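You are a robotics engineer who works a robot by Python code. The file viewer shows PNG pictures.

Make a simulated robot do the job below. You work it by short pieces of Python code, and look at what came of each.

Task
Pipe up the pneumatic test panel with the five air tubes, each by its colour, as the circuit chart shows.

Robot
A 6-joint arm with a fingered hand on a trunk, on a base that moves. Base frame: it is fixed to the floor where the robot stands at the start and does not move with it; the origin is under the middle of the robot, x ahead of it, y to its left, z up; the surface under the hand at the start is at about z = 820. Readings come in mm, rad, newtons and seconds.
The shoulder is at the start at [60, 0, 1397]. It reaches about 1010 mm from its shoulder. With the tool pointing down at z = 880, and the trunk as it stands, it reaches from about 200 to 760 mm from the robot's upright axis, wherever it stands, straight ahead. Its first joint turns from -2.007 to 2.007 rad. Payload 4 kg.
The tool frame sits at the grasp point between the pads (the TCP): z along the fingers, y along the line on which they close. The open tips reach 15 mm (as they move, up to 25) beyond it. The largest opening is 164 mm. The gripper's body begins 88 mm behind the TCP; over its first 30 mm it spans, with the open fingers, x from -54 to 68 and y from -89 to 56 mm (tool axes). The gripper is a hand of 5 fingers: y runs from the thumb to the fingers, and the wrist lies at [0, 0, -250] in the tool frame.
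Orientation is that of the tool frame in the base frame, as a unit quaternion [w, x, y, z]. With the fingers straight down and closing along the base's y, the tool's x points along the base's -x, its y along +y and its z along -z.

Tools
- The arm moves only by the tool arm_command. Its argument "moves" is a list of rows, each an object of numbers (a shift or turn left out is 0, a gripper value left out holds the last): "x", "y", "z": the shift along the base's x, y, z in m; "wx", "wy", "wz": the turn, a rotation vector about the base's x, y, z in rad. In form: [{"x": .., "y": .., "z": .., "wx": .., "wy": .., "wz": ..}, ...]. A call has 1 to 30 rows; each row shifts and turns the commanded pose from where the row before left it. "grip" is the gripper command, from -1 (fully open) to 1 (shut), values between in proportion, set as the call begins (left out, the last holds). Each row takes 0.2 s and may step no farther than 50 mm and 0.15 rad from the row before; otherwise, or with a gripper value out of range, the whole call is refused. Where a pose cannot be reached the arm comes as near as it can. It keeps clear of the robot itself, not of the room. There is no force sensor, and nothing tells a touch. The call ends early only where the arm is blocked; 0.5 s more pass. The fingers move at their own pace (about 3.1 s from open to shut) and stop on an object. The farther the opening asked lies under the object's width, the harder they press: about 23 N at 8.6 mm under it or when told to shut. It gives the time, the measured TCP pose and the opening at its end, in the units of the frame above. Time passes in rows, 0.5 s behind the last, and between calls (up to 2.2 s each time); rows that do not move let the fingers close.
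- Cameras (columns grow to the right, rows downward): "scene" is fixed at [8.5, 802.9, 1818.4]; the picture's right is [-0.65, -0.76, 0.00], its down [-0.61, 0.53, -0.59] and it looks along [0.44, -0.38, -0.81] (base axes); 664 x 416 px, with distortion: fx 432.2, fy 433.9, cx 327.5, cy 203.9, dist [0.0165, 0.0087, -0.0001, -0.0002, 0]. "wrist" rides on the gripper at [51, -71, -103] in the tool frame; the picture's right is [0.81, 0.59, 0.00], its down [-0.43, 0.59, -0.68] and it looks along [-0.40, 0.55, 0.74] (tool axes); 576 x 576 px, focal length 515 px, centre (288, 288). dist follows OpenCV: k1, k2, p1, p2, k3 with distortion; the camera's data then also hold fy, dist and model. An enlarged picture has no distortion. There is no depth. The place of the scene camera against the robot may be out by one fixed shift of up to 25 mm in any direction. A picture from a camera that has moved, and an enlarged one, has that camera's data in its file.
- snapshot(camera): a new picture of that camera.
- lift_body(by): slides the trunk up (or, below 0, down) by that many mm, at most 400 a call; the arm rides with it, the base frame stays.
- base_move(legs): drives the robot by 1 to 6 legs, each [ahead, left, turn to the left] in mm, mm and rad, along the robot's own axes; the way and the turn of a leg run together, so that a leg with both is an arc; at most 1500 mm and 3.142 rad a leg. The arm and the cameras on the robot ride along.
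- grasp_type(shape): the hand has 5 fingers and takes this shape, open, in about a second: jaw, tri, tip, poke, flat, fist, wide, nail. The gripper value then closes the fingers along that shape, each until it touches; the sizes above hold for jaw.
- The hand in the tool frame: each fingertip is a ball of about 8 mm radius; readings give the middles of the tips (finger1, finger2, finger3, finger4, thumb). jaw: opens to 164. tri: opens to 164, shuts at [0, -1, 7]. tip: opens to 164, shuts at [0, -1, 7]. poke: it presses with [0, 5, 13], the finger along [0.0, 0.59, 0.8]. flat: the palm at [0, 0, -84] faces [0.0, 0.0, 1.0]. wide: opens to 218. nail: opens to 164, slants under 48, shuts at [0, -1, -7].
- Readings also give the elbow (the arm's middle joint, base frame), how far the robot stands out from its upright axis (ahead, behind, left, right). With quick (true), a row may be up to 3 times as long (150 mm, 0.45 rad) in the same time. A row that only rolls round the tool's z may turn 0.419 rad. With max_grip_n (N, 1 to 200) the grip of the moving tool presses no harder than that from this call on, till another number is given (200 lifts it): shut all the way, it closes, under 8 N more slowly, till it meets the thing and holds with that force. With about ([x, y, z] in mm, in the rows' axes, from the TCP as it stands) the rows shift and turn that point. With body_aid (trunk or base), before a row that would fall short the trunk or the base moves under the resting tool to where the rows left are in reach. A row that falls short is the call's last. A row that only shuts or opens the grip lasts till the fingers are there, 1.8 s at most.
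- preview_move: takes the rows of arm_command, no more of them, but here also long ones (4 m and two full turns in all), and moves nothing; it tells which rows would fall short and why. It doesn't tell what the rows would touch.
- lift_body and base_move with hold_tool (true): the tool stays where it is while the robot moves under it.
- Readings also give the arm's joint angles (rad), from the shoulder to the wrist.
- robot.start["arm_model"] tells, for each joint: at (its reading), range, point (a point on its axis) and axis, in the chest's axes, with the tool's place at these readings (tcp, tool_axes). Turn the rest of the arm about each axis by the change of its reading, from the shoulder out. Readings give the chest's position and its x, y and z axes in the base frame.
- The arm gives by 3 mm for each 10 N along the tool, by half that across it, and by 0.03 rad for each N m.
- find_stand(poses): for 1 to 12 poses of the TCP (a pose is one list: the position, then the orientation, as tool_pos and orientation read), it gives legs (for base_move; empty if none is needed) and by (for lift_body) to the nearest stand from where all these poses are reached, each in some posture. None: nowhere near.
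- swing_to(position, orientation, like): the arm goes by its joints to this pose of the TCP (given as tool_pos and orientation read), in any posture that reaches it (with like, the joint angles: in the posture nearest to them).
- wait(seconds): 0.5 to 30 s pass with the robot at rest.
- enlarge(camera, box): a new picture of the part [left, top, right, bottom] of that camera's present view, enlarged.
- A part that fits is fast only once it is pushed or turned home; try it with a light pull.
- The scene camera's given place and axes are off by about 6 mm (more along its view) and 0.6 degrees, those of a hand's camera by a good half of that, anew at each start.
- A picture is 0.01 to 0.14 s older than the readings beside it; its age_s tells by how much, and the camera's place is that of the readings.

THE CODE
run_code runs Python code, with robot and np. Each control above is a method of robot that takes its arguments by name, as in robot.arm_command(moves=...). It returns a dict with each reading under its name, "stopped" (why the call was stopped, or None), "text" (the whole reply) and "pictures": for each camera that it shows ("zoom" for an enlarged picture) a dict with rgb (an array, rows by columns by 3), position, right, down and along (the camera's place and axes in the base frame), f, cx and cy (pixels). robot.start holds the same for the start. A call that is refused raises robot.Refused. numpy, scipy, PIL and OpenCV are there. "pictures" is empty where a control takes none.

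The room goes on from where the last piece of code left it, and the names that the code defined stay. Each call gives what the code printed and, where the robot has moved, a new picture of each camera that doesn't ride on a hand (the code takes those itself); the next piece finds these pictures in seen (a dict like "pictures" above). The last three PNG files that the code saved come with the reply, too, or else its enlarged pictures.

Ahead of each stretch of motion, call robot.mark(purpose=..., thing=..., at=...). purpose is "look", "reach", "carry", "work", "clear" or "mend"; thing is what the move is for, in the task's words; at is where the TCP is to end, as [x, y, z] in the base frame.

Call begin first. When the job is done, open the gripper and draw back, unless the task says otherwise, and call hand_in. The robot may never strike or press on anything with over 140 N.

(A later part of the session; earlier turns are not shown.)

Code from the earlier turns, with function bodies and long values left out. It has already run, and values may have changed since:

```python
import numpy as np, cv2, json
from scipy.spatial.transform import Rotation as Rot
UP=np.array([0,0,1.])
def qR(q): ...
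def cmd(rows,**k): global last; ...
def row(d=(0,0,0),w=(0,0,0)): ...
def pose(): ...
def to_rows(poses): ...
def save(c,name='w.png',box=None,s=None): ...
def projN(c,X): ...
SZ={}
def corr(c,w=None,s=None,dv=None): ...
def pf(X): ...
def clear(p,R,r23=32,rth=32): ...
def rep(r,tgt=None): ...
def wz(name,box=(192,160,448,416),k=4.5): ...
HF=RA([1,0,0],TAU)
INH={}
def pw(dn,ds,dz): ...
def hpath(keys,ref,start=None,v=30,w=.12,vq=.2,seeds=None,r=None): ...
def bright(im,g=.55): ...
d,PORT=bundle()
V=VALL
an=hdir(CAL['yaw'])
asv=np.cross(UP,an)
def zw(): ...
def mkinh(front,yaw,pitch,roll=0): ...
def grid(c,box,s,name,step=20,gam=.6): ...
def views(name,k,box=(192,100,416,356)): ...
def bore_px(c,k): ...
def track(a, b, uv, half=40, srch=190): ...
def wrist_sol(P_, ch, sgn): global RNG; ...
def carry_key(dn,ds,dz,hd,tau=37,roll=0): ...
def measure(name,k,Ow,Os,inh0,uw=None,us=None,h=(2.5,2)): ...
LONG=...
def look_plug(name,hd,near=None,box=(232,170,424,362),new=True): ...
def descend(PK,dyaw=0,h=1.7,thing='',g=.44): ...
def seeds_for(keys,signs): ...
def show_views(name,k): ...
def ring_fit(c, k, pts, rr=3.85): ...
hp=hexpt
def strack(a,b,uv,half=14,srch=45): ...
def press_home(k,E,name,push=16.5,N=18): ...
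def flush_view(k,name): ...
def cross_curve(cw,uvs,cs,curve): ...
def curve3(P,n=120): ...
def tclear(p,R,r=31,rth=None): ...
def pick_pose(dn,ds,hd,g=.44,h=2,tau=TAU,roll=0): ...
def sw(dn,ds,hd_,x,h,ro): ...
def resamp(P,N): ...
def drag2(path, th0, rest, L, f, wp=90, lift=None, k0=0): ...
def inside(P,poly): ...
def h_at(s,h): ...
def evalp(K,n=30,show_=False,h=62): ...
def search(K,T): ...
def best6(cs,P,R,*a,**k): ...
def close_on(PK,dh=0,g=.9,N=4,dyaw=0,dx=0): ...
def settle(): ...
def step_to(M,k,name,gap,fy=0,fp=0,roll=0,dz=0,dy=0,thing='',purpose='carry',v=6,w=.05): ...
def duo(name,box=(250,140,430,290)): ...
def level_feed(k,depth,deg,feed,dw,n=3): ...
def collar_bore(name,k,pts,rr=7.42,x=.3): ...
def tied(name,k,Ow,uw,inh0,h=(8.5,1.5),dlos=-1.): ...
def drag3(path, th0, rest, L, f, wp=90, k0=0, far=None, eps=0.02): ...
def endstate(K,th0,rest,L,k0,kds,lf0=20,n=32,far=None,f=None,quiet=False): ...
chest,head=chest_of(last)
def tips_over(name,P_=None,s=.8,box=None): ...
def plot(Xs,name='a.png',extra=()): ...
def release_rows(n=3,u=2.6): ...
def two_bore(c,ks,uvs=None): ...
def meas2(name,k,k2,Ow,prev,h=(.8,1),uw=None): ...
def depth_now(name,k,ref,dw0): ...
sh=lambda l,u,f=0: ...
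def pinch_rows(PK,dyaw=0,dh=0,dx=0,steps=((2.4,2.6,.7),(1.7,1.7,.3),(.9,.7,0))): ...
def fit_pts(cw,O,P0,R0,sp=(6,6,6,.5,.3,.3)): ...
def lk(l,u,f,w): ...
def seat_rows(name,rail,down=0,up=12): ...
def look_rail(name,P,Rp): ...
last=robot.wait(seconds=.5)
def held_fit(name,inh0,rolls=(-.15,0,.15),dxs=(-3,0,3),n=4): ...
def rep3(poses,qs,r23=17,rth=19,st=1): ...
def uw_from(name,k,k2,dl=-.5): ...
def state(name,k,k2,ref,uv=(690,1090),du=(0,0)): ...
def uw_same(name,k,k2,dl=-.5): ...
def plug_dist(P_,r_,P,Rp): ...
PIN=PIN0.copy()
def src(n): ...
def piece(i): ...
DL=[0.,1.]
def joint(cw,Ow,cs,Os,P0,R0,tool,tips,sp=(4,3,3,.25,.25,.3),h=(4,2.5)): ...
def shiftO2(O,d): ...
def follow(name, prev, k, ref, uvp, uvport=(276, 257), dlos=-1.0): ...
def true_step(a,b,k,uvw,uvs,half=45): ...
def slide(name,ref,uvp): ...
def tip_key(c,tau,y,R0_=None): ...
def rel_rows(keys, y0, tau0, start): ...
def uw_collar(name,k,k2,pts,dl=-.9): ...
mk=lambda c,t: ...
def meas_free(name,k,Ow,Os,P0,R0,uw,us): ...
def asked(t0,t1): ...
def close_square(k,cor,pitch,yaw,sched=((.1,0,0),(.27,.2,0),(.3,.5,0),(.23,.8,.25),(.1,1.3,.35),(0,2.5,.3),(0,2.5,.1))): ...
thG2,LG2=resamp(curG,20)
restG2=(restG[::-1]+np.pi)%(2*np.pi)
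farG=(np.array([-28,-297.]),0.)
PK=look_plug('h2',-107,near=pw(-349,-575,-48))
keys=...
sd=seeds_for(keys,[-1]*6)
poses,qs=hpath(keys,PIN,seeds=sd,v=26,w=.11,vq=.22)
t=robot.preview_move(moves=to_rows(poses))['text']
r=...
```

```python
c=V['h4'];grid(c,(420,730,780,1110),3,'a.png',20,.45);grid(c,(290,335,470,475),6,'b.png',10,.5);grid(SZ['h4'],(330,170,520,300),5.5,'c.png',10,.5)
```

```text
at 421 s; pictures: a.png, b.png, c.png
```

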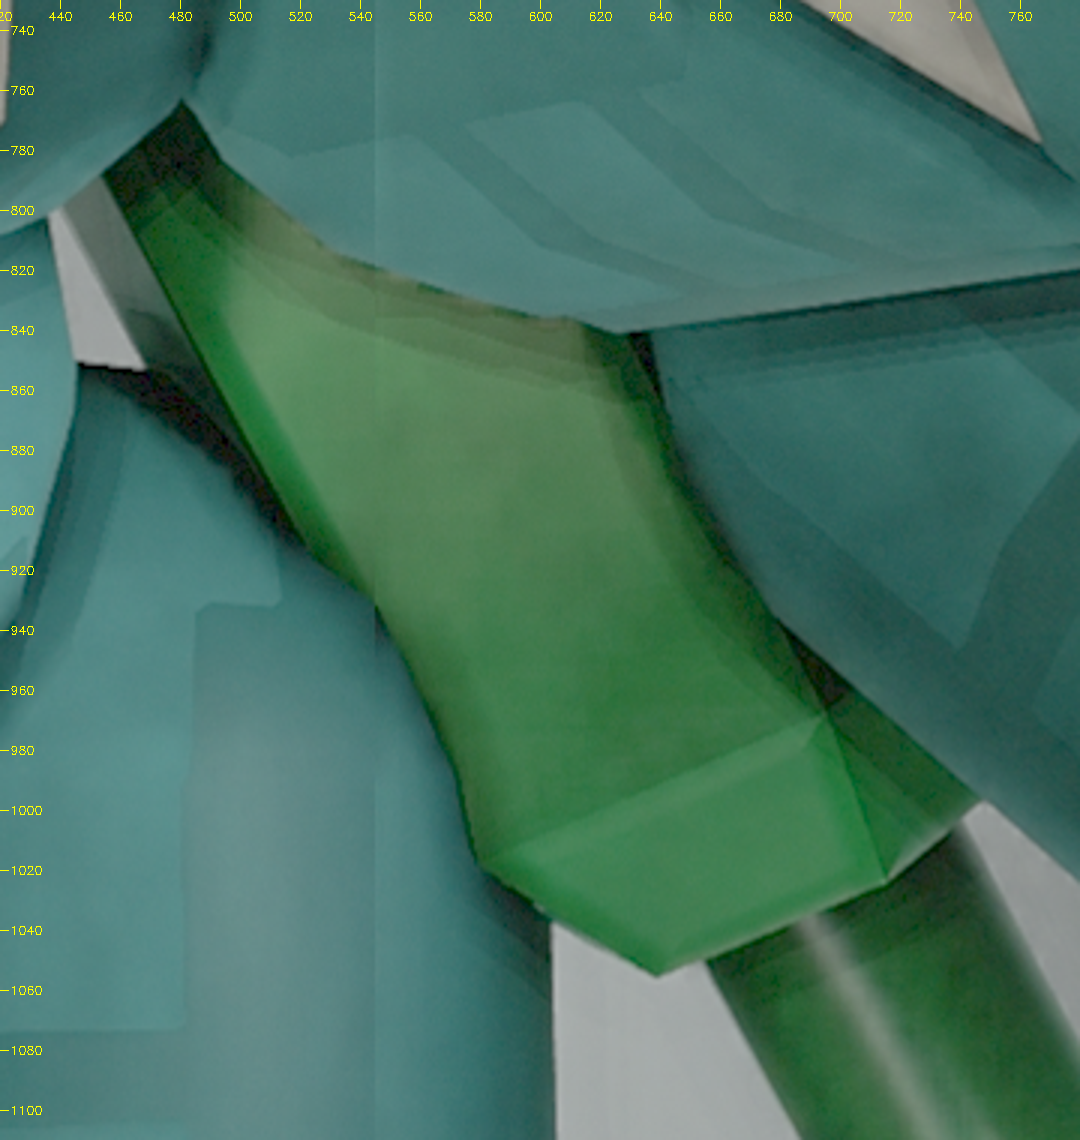

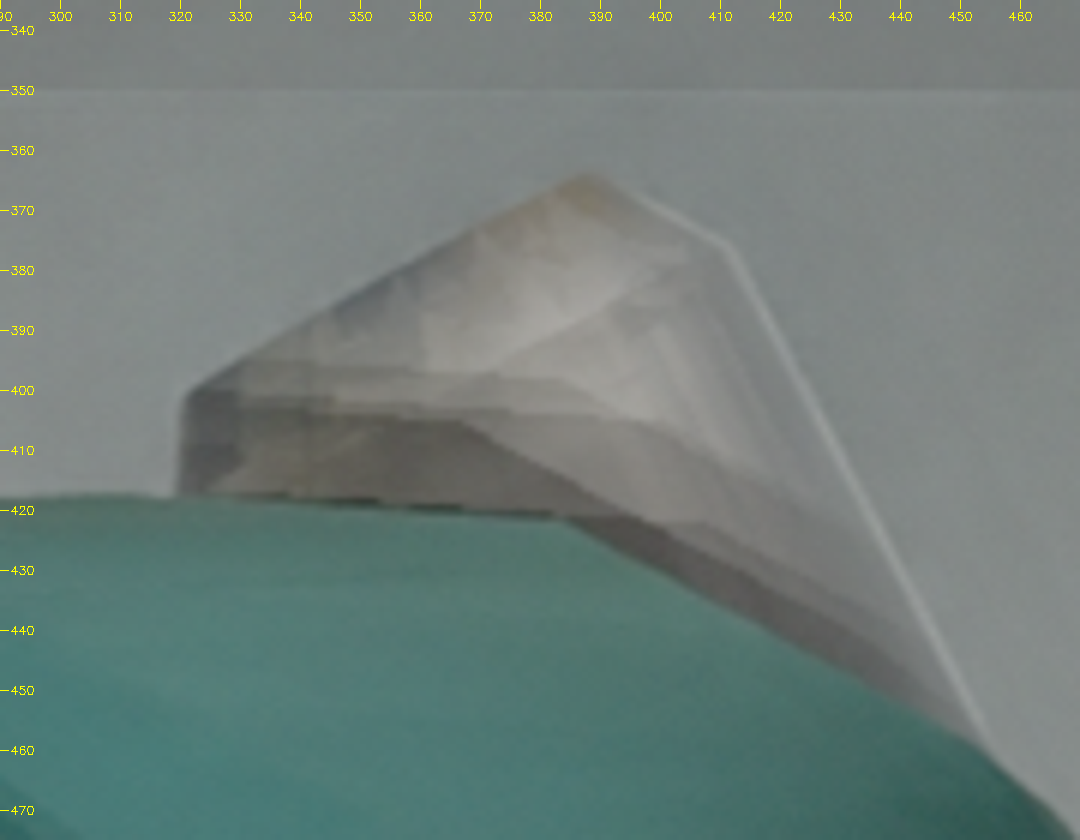

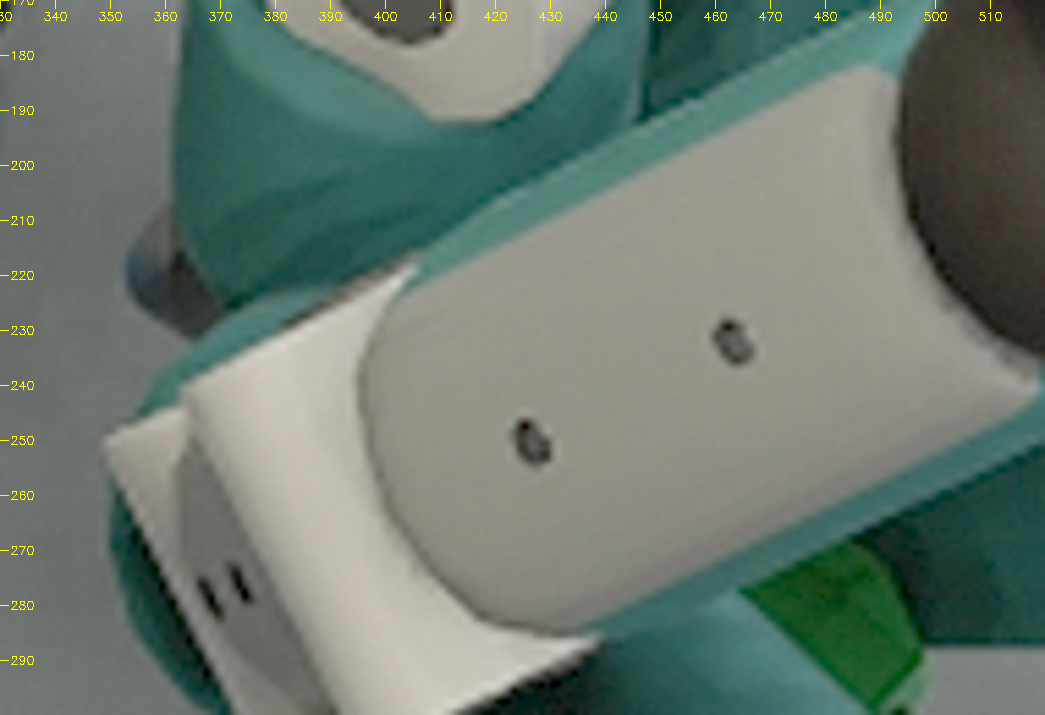

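```python
Ow=[('p',hp(-24,60),(580,1018),2),('p',hp(-24,120),(696,966),2),('p',hp(-28,60,5),(639,1055),1.5),('p',hp(-28,120,5),(716,1023),1.5),('l',(hp(-24,60),hp(0,60)),[(455,789),(512,895)],2),('l',(hp(-24,120),hp(0,120)),[(630,843)],2),('l',(hp(-24,0),hp(0,0)),[(441,800),(469,852)],1.5),('s',1,[(416,383),(452,455)],1.2),('e',(357,378),1.5)]
Os=[('s',-1,[(357,226),(365,231)],.7),('e',(353.5,215),1.3)]
DL[:]=[-1.2,1.];usE=np.array([316.2,208.7]);M=measure('h4','E',Ow,Os,mkinh((18.5,0,-11),-2,-15),h=(4.3,1.2),us=usE)
grid(SZ['h4'],(440,240,560,340),8,'b.png',10,.5)
```

```text
bore px [237.7 254. ] offset [-0.3  0.8  0.2]
res [ 0.3 -0.1 -0.1  1.   0.5  0.3 -0.3  0.3 -0.4 -0.7  0.4  0.3  0.   0.8 -0.9 -1.1 -0.3  0.6  0.2 -0.2 -0.2  0.3  0.1 -0.4 -0.1 -1.4 -1.4  1.7]
sd [0.14 0.23 0.56 0.01 0.02 0.01 0.52] dlos -2.6
tip rel port (in,left,up) [-10.3  -2.6   1.6] yaw(left+),pitch(down+),roll [ -7.8 -13.4   0.9]
front(level frame) [ 18.04  -0.19 -10.69] tip [30.65 -1.06 -5.93] yaw,pitch(down+),roll [ -3.92 -20.63   1.78]
   finger 1 in plug frame [-18.08 -13.65   5.89]
   finger 2 in plug frame [-19.74  11.     6.79]
   finger 4 in plug frame [-0.72  0.06 16.36]
at 421 s; pictures: a.png, b.png
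```

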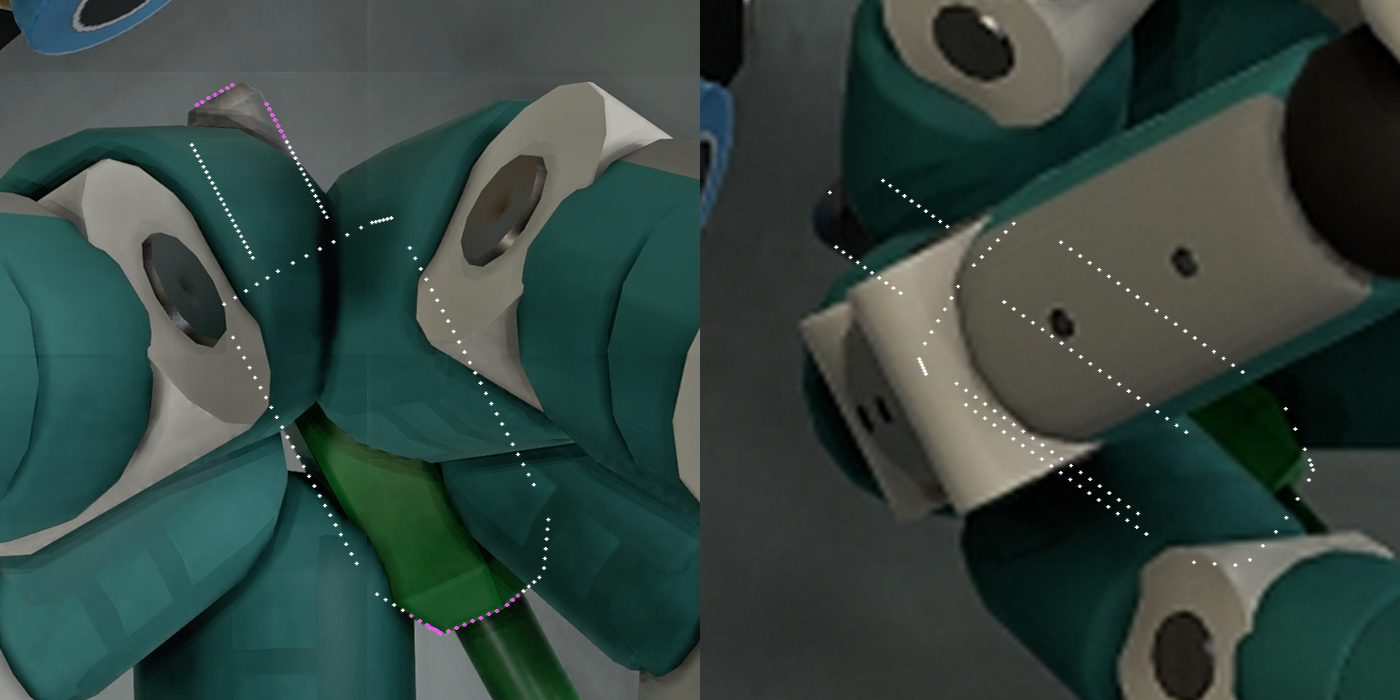

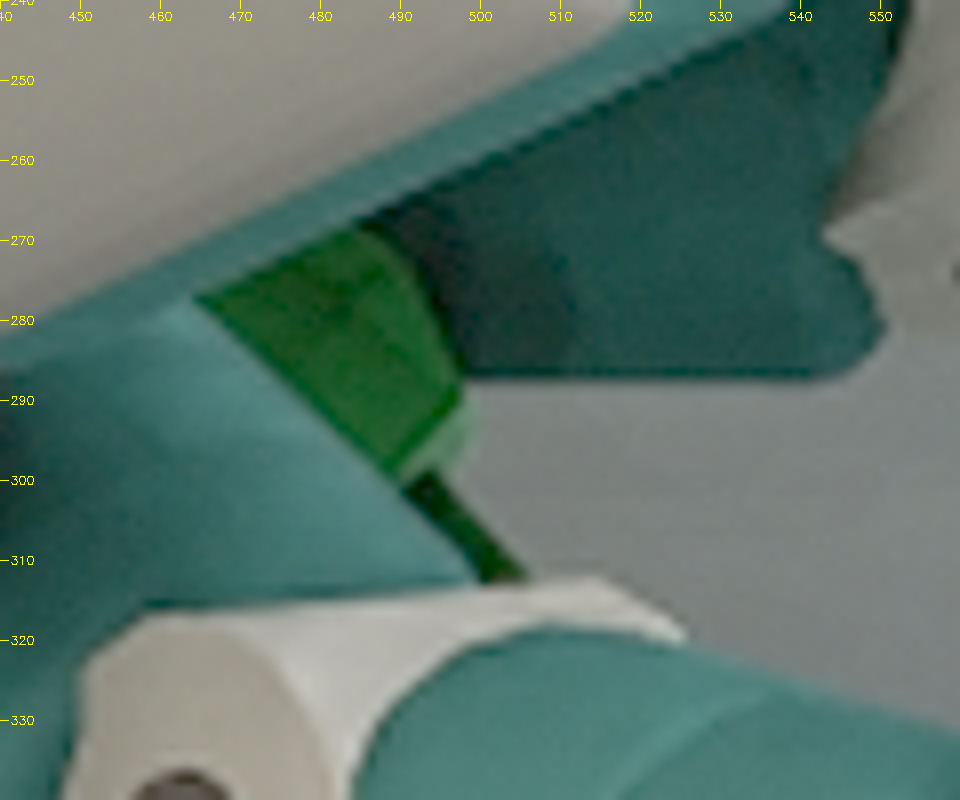

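```python
Os+=[('p',hp(-24,120),(490.5,273.5),1.5),('p',hp(-28,120,5),(498,288.5),1.2)]
M=measure('h4','E',Ow,Os,INH['h4'],h=(4.5,1.5),us=usE)
step_to(M,'E','h5',2.3,fy=.9,fp=.62,thing='green tube',dz=-.5,dy=.5)
print(track('h4','h5',(640,1020),36,40),track('h4','h5',(390,387),26,40),bore_px(V['h5'],'E'),bore_px(SZ['h5'],'E'))
grid(V['h5'],(220,250,520,490),3.6,'a.png',20,.55);grid(SZ['h5'],(280,150,520,330),4.5,'b.png',10,.55);grid(V['h5'],(420,730,780,1110),2.5,'c.png',20,.45)
```

```text
bore px [237.7 254. ] offset [-0.3  0.8  0.2]
res [ 0.2 -0.2 -0.2  0.9  0.4  0.3 -0.2  0.2 -0.3 -0.6  0.4  0.3  0.   0.7 -0.9 -1.7 -0.1  0.7  1.1 -0.3  1.8  1.5 -0.  -0.  -0.3  0.8 -0.   0.   0.  -1.2 -1.4
  1.1]
sd [0.09 0.08 0.19 0.01 0.01 0.   0.33] dlos -2.43
tip rel port (in,left,up) [-10.3  -2.6   1.6] yaw(left+),pitch(down+),roll [ -7.8 -13.4   0.9]
front(level frame) [ 18.03  -0.25 -10.54] tip [30.64 -1.1  -5.79] yaw,pitch(down+),roll [ -3.89 -20.58   1.68]
   finger 1 in plug frame [-18.14 -13.6    5.71]
   finger 2 in plug frame [-19.79  11.05   6.65]
   finger 4 in plug frame [-0.77  0.09 16.22]
asked [ 9.5 -0.5  2.1] [[10.5, 9.0, 6.7], [-11.1, 9.0, 5.4]] 11.8
(array([ 648, 1008]), 0.75) (array([394, 389]), 0.79) [330.18 326.2 ] [316.12 207.93]
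at 423 s; pictures: scene, a.png, b.png, c.png
```

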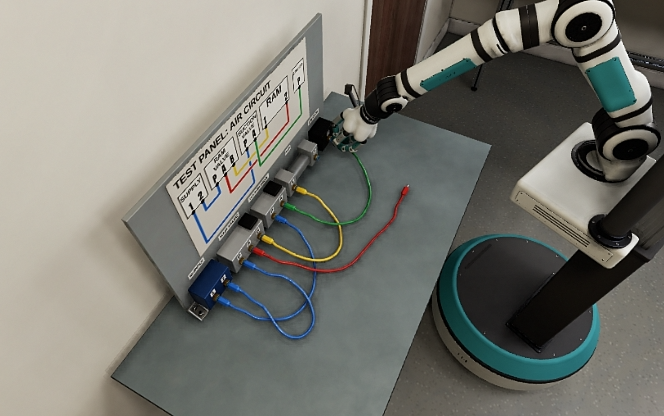

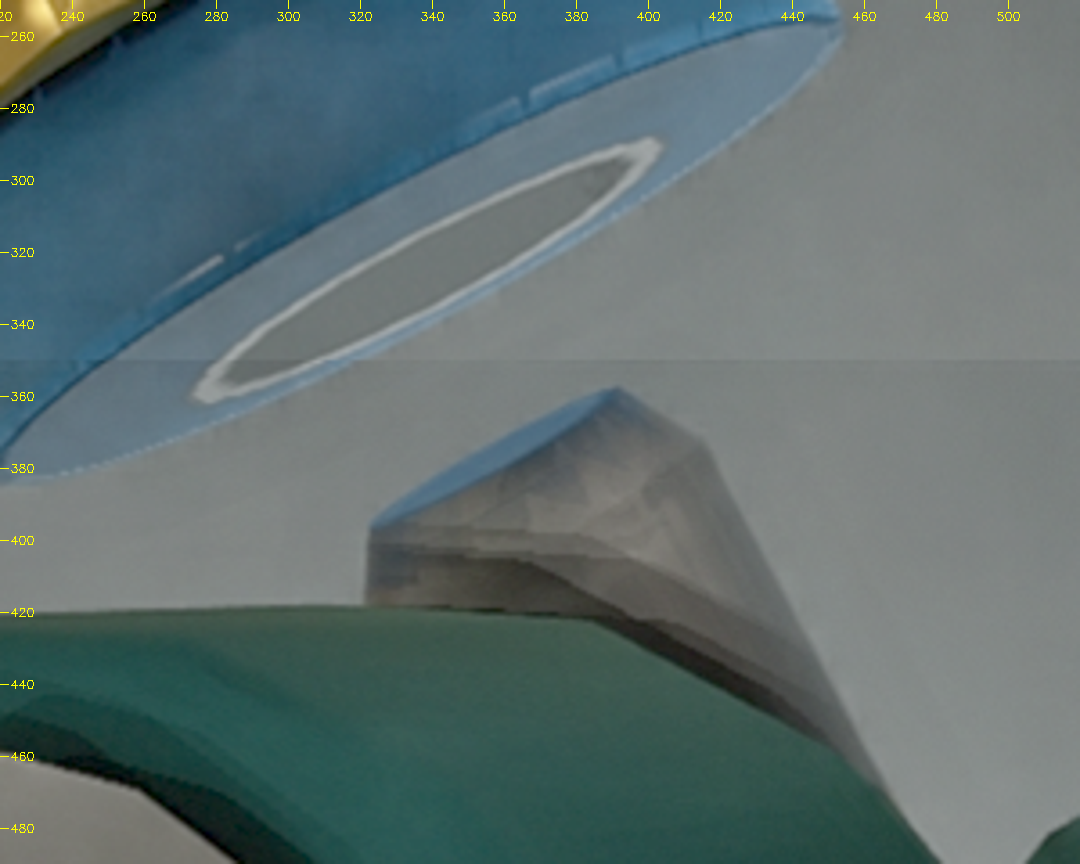

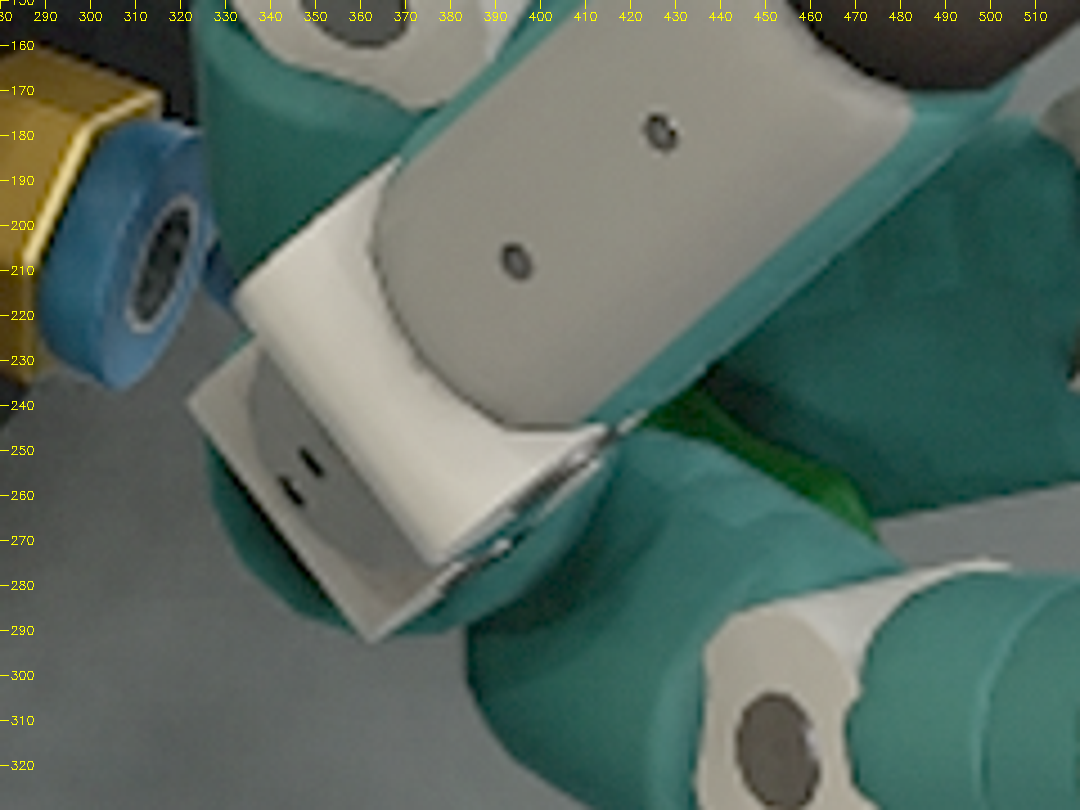

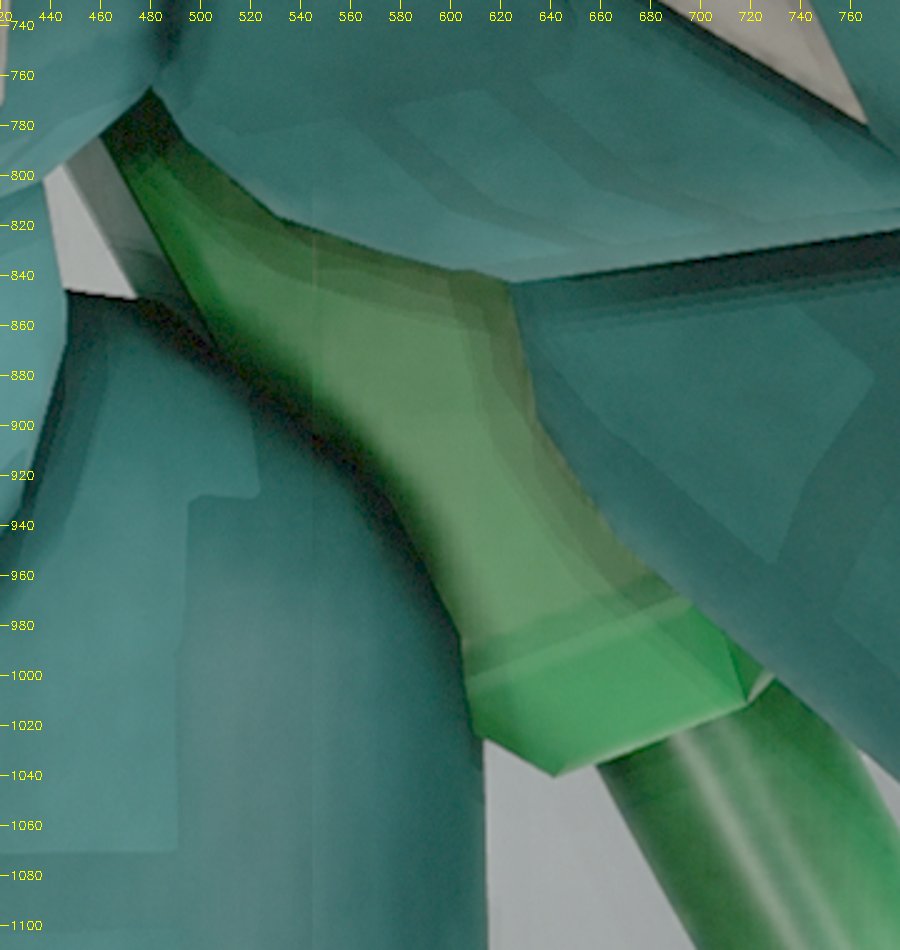

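```python
uw=ring_fit(V['h5'],'E',[(276,359),(295,340),(340,313),(380,295),(400,290),(395,300),(360,324),(315,348)]);print(uw)
Ow5=[('p',hp(-28,60,5),(642,1040),1.5),('p',hp(-28,120,5),(719,1010),1.5),('l',(hp(-24,60),hp(-24,120)),[(610,999),(690,968)],2.5),('l',(hp(-24,60),hp(0,60)),[(460,784),(500,855)],2),('l',(hp(-24,0),hp(0,0)),[(445,795),(474,848)],1.5),('s',1,[(419,380),(463,466)],1.2),('e',(357,374),1.5)]
Os5=[('s',-1,[(331,220.5)],1.),('e',(325.7,211),1.3),('l',(hp(-24,120),hp(0,120)),[(440,240.5),(462,253.5)],1.),('p',hp(-24,120),(467,256.5),1.5)]
DL[:]=[-1.8,1.];M=measure('h5','E',Ow5,Os5,INH['h4'],h=(7.3,1.2),us=usE,uw=uw)
grid(SZ['h5'],(300,185,350,235),18,'b.png',5,.5)
```

```text
ring res [1.8 0.3 0.2 0.4 2.3 0.4 0.2 0.9]
[338.25 325.29]
bore px [338.3 325.3] offset [-0.3  1.3  0.4]
res [ 0.1 -0.  -0.7  0.6 -0.3 -0.2 -0.6 -0.5  0.1 -0.4  0.8 -0.7 -0.3  0.4 -0.5 -0.1  0.8  0.4 -1.4  0.   0.1 -0.6  0.  -0.5 -0.1  0.9 -1.3  1.6]
sd [0.08 0.07 0.17 0.01 0.01 0.   0.34] dlos -0.94
tip rel port (in,left,up) [-3.2 -0.4  2.5] yaw(left+),pitch(down+),roll [ -3.3 -12.4   1.9]
front(level frame) [ 18.07  -0.46 -10.72] tip [29.93 -1.83 -4.42] yaw,pitch(down+),roll [ -6.61 -27.82   3.4 ]
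   finger 1 in plug frame [-16.14 -11.7    8.73]
   finger 2 in plug frame [-18.76   9.75   9.85]
   finger 4 in plug frame [ 1.32  0.48 16.35]
at 423 s; pictures: a.png, b.png
```

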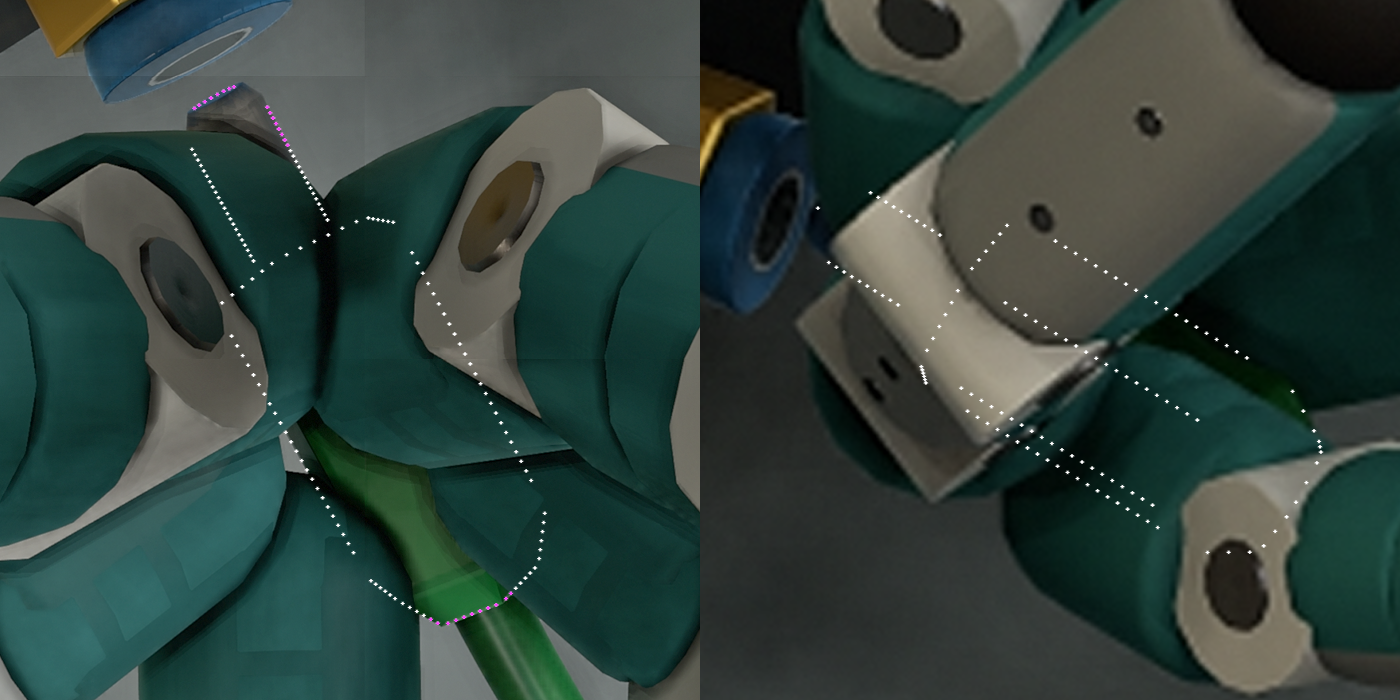

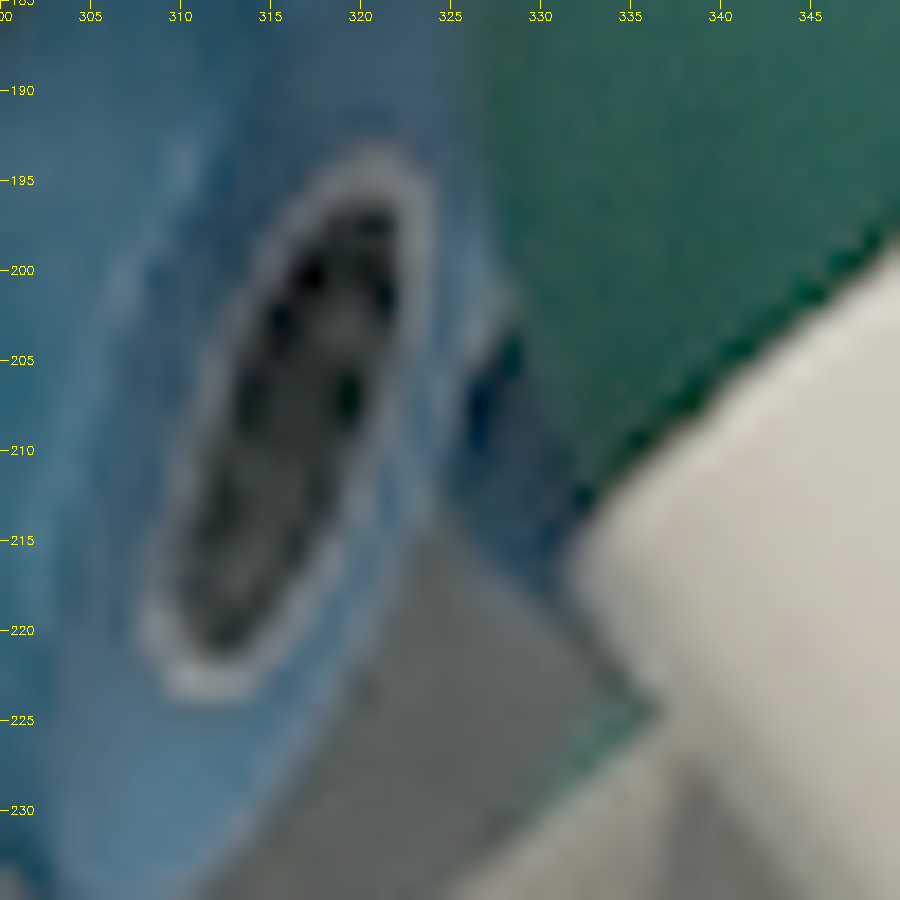

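```python
robot.mark(purpose='work',thing='put the stem into '+LONG['E'],at=(pose()[0]+an*7+asv*.4-UP*2.2).tolist())
r=cmd([row(asv*.2+an*.7-UP*.9),row(asv*.2+an*1.0-UP*.9),row(an*.8-UP*.4)]);settle();views('h6','E');print(r['fingertips'][1:3]);slide('h6','h5',(648,1008))
s56,_=true_step('h5','h6','E',(330,140),(405,200),half=40);print('tip',np.array([-3.2,-.4,2.5])+s56)
grid(V['h6'],(220,250,520,490),3.6,'a.png',20,.55);grid(SZ['h6'],(280,150,520,330),4.5,'b.png',10,.55)
```

```text
[[10.5, 9.0, 6.7], [-11.1, 9.0, 5.4]]
rear shift [1 0] [-0.  -0.1 -0. ] 0.95
h5 h6 px [11. 27.] [-6.94  0.81] 0.93 1.0 step [ 1.72  0.23 -0.92] res [0.4 0.4 0.7 0.3]
tip [-1.48 -0.17  1.58]
at 424 s; pictures: scene, a.png, b.png
```

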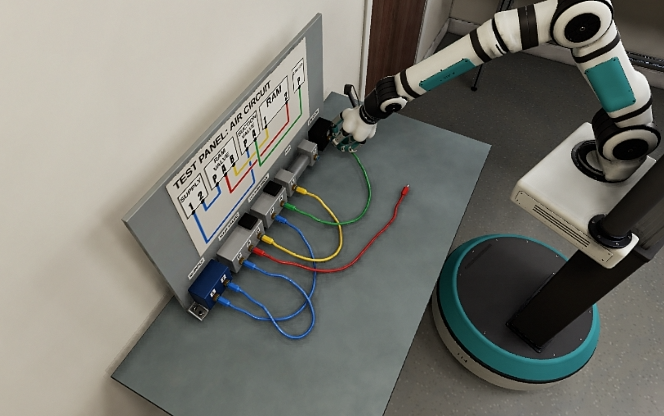

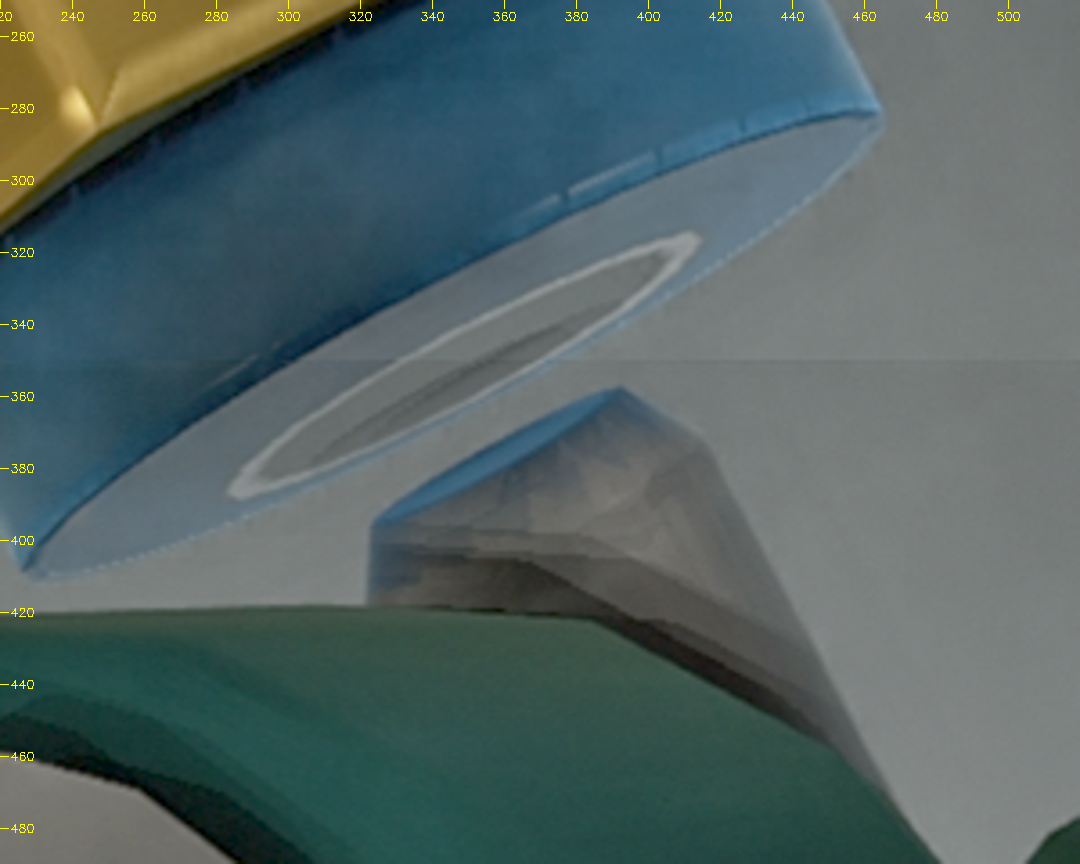

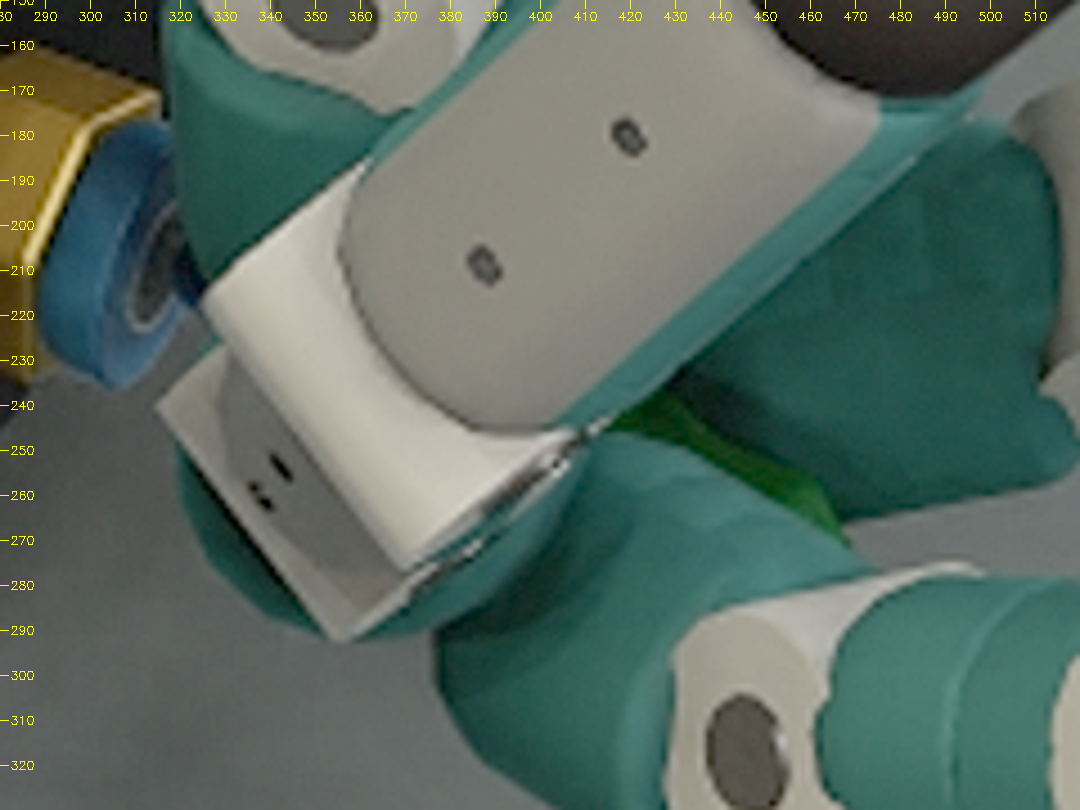

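```python
r=cmd([row(an*.5-UP*.9+asv*.1),row(an*1.5),row(an*1.7),row(an*1.6)]);settle();views('h7','E');print(r['fingertips'][1:3]);INH['h6']=INH['h5'];e=slide('h7','h6',(648,1008))
s67,_=true_step('h6','h7','E',(380,165),(398,201),half=32);print('tip rigid',np.array([-3.2,-.4,2.5])+s56+s67,'depth',round(-3.2+s56[0]+s67[0]+e[0],1))
save(np.hstack([bright(V[n]['rgb'][100:1150,100:900],.6) for n in('h6','h7')]),'a.png',s=.8);grid(SZ['h7'],(260,150,500,330),4.5,'b.png',10,.55)
```

```text
[[10.7, 11.1, 6.8], [-10.9, 9.8, 6.8]]
rear shift [3 4] [-0.3 -0.1  0.1] 0.77
h6 h7 px [ 9. 67.] [-16.69   1.44] 0.97 1.0 step [ 4.01 -0.08 -2.75] res [3.2 3.3 5.6 2.1]
tip rigid [ 2.52 -0.26 -1.17] depth 2.2
at 425 s; pictures: scene, a.png, b.png
```

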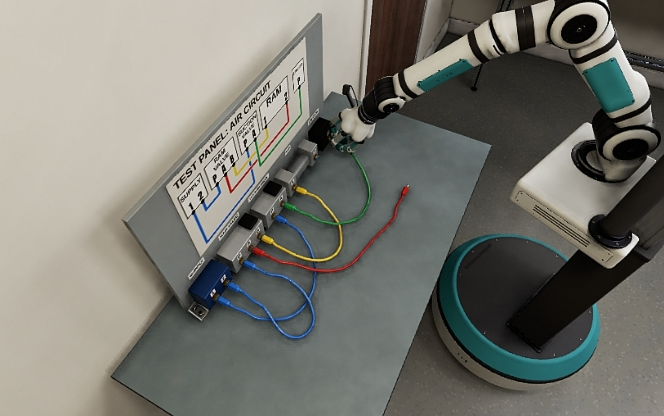

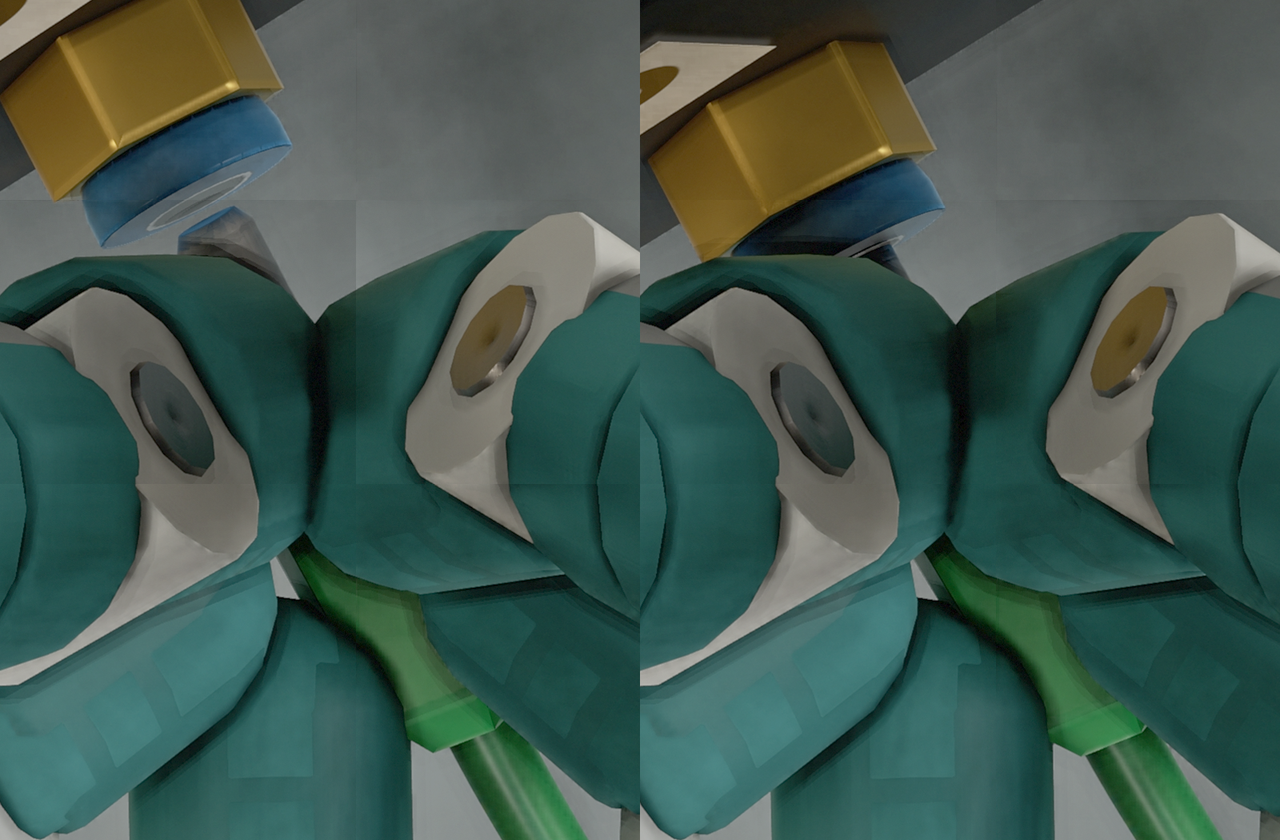

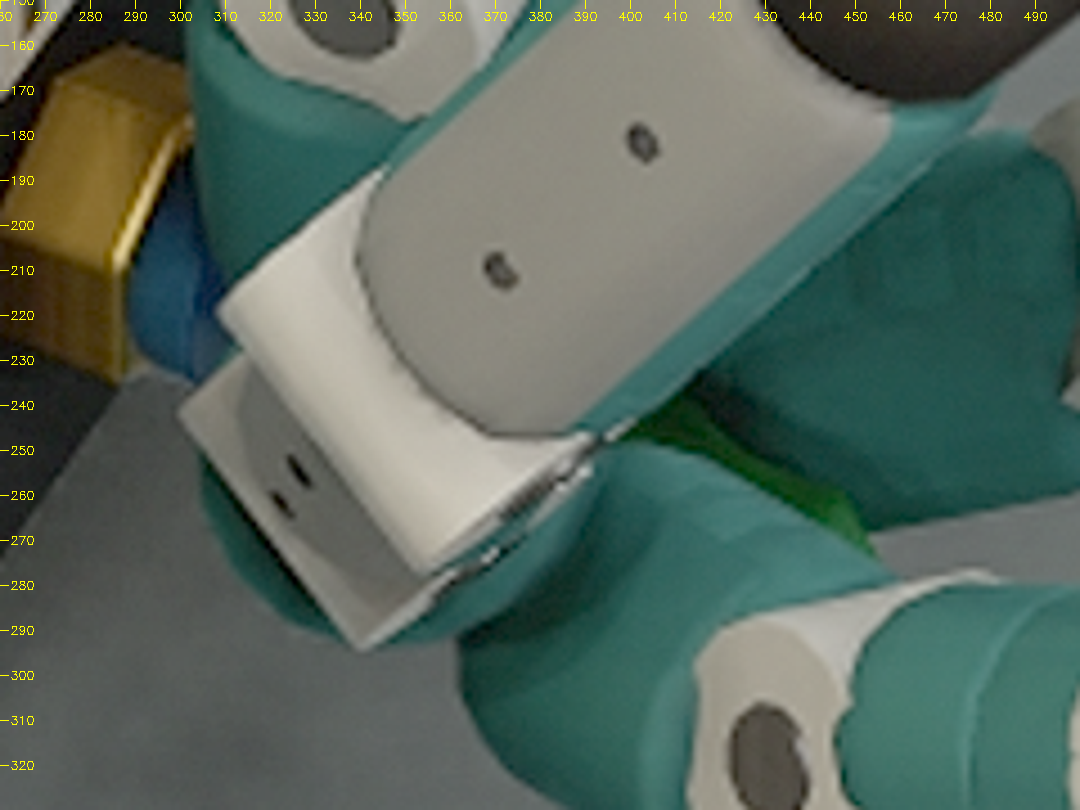

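```python
r=cmd([row(UP*.9+an*.5),row(UP*.7+an*.8),row(an*.9)]);settle();views('h8','E');print(r['fingertips'][1:3]);e=slide('h8','h6',(648,1008))
def true_step2(a,b,k,dwp,uvs):
    ds_,s2=strack(a,b,uvs);cw=corr(V[a]);X=PORT[k];Jw=np.array([(projN(cw,(X-e)[None])[0]-projN(cw,X[None])[0]) for e in(an,asv,UP)]).T
    cs=corr(SZ[a]);Y=PORT[k]-an*10+UP*20;Js=np.array([(projN(cs,(Y+e)[None])[0]-projN(cs,Y[None])[0]) for e in(an,asv,UP)]).T
    A=np.vstack([Jw/1.5,Js/.4]);y=np.r_[np.array(dwp)/1.5,ds_/.4];x=np.linalg.lstsq(A,y,rcond=None)[0];print(a,b,'px',dwp,ds_,'step',x.round(2),'res',(A@x-y).round(1));return x
t67=track('h6','h7',(452,280),22,110);t78=track('h7','h8',t67[0].round(),22,110);print(t67,t78)
s67=true_step2('h6','h7','E',t67[0]-(452,280),(398,201));s78=true_step2('h7','h8','E',t78[0]-t67[0],(381,202));print('tip rigid',np.array([-3.2,-.4,2.5])+s56+s67+s78,'depth',round(-3.2+s56[0]+s67[0]+s78[0]+e[0],1))
save(np.hstack([bright(V[n]['rgb'][100:1150,100:900],.6) for n in('h7','h8')]),'a.png',s=.8)
```

```text
[[10.2, 11.5, 6.6], [-10.9, 9.8, 6.8]]
rear shift [13 20] [-1.4 -0.2  0.4] 0.95
(array([469, 360]), 0.94) (array([491, 378]), 0.99)
h6 h7 px [17 80] [-16.69   1.44] step [ 4.62 -0.19 -2.86] res [0.3 0.3 0.5 0.2]
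h7 h8 px [22 18] [-6.19 -6.19] step [1.43 0.13 1.52] res [1.3 1.2 2.1 0.6]
tip rigid [ 4.57 -0.23  0.24] depth 3.2
at 426 s; pictures: scene, a.png
```

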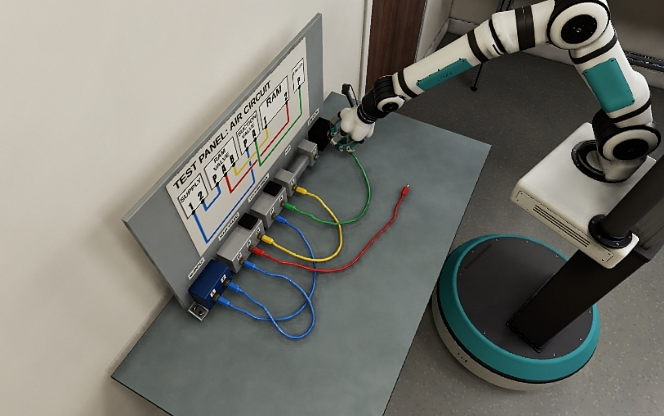

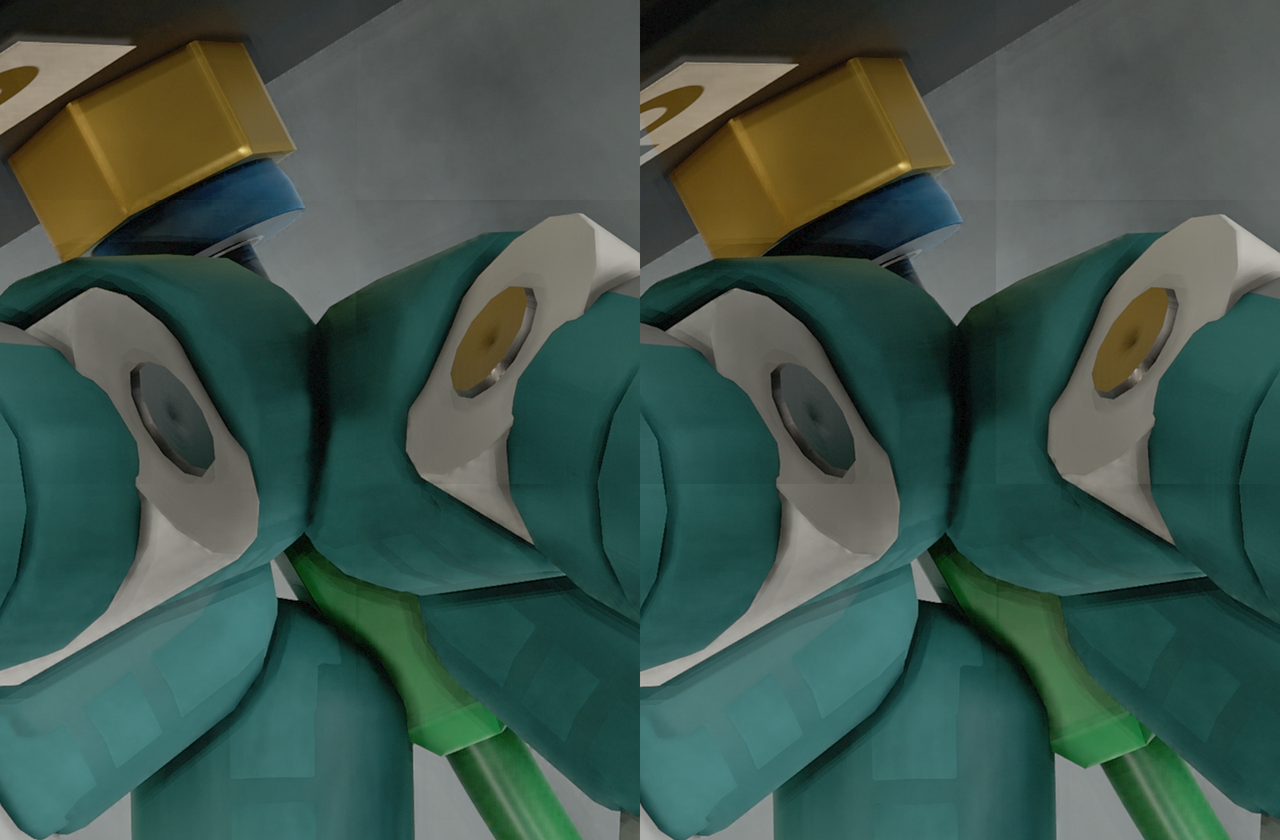

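```python
pT=M[2]+np.c_[an,asv,UP]@(s56+s67+s78);p,R=pose();dw=pT-p;tau0=np.degrees(np.arccos(-R[2,2]));print('dw',pf(PORT['S1']+dw)[0].round(1),'tau',tau0.round(1))
T=np.array(last['fingertips'])@R.T+pT;print((pf(T)-pf(PORT['E'])).round(1));c0=(T[1]+T[2])/2
def rel_rows2(keys,start):
    ps=[]
    for f_,u_,tau,y,yw in [start]+list(keys):
        c_=c0+an*f_+UP*u_;P_=tip_key(c_,tau,y);D=Rot.from_euler('z',yw,degrees=True).as_matrix();ps.append((c_+D@(P_[0]-c_),D@P_[1]))
    return to_rows(ps),ps
rows,ps=rel_rows2([(.4,-.3,34.3,10.5,-1),(.8,-.7,37.8,10.5,-2.5),(1.2,-.8,41,10.5,-4),(2.3,-.3,43.3,11.7,-5),(3.0,.2,44.5,13.4,-5.5)],(0,0,tau0,10.5,0))
print([clear(*P_,16,16) for P_ in ps[-2:]],[wrist_sol(P_,chest,-1)[4:].round(2).tolist() for P_ in ps]);t=robot.preview_move(moves=rows)['text'];print(t[:22])
if t.startswith('every'):
    robot.mark(purpose='reach',thing='green tube: change to the ring grip at '+LONG['E'],at=(ps[-1][0]-dw).tolist())
    r=cmd(rows,grip=.8,max_grip_n=4);settle();views('h9','E');print(r['fingertips'])
    grid(V['h9'],(300,380,880,1220),1.3,'a.png',20,.5);grid(SZ['h9'],(240,120,520,340),3.8,'b.png',10,.5);cf=wz('h9f',(0,0,576,384),3);save(bright(cf['rgb'],.7),'c.png',s=.6)
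else: print(t)
```

```text
dw [-1.3  0.2  1.1] tau 31.3
[[-17.9  -9.8   9.1]
 [-29.  -10.1   0.8]
 [-28.5  11.    1.6]
 [-17.8  11.   10.1]
 [-10.8   0.7  13.5]]
[(np.float64(6.2), 'th', 'E'), (np.float64(7.2), 'th', 'E')] [[2.76, -0.36, 0.58], [2.59, -0.3, 0.78], [2.27, -0.25, 1.11], [1.92, -0.25, 1.49], [1.7, -0.26, 1.73], [1.61, -0.28, 1.83]]
every row is in reach

[[14.6, -4.8, 6.8], [11.8, 16.1, 6.7], [-11.2, 14.8, 6.8], [-14.4, -4.7, 6.8], [0.0, -17.8, 6.6]]
at 429 s; pictures: scene, a.png, b.png, c.png
```

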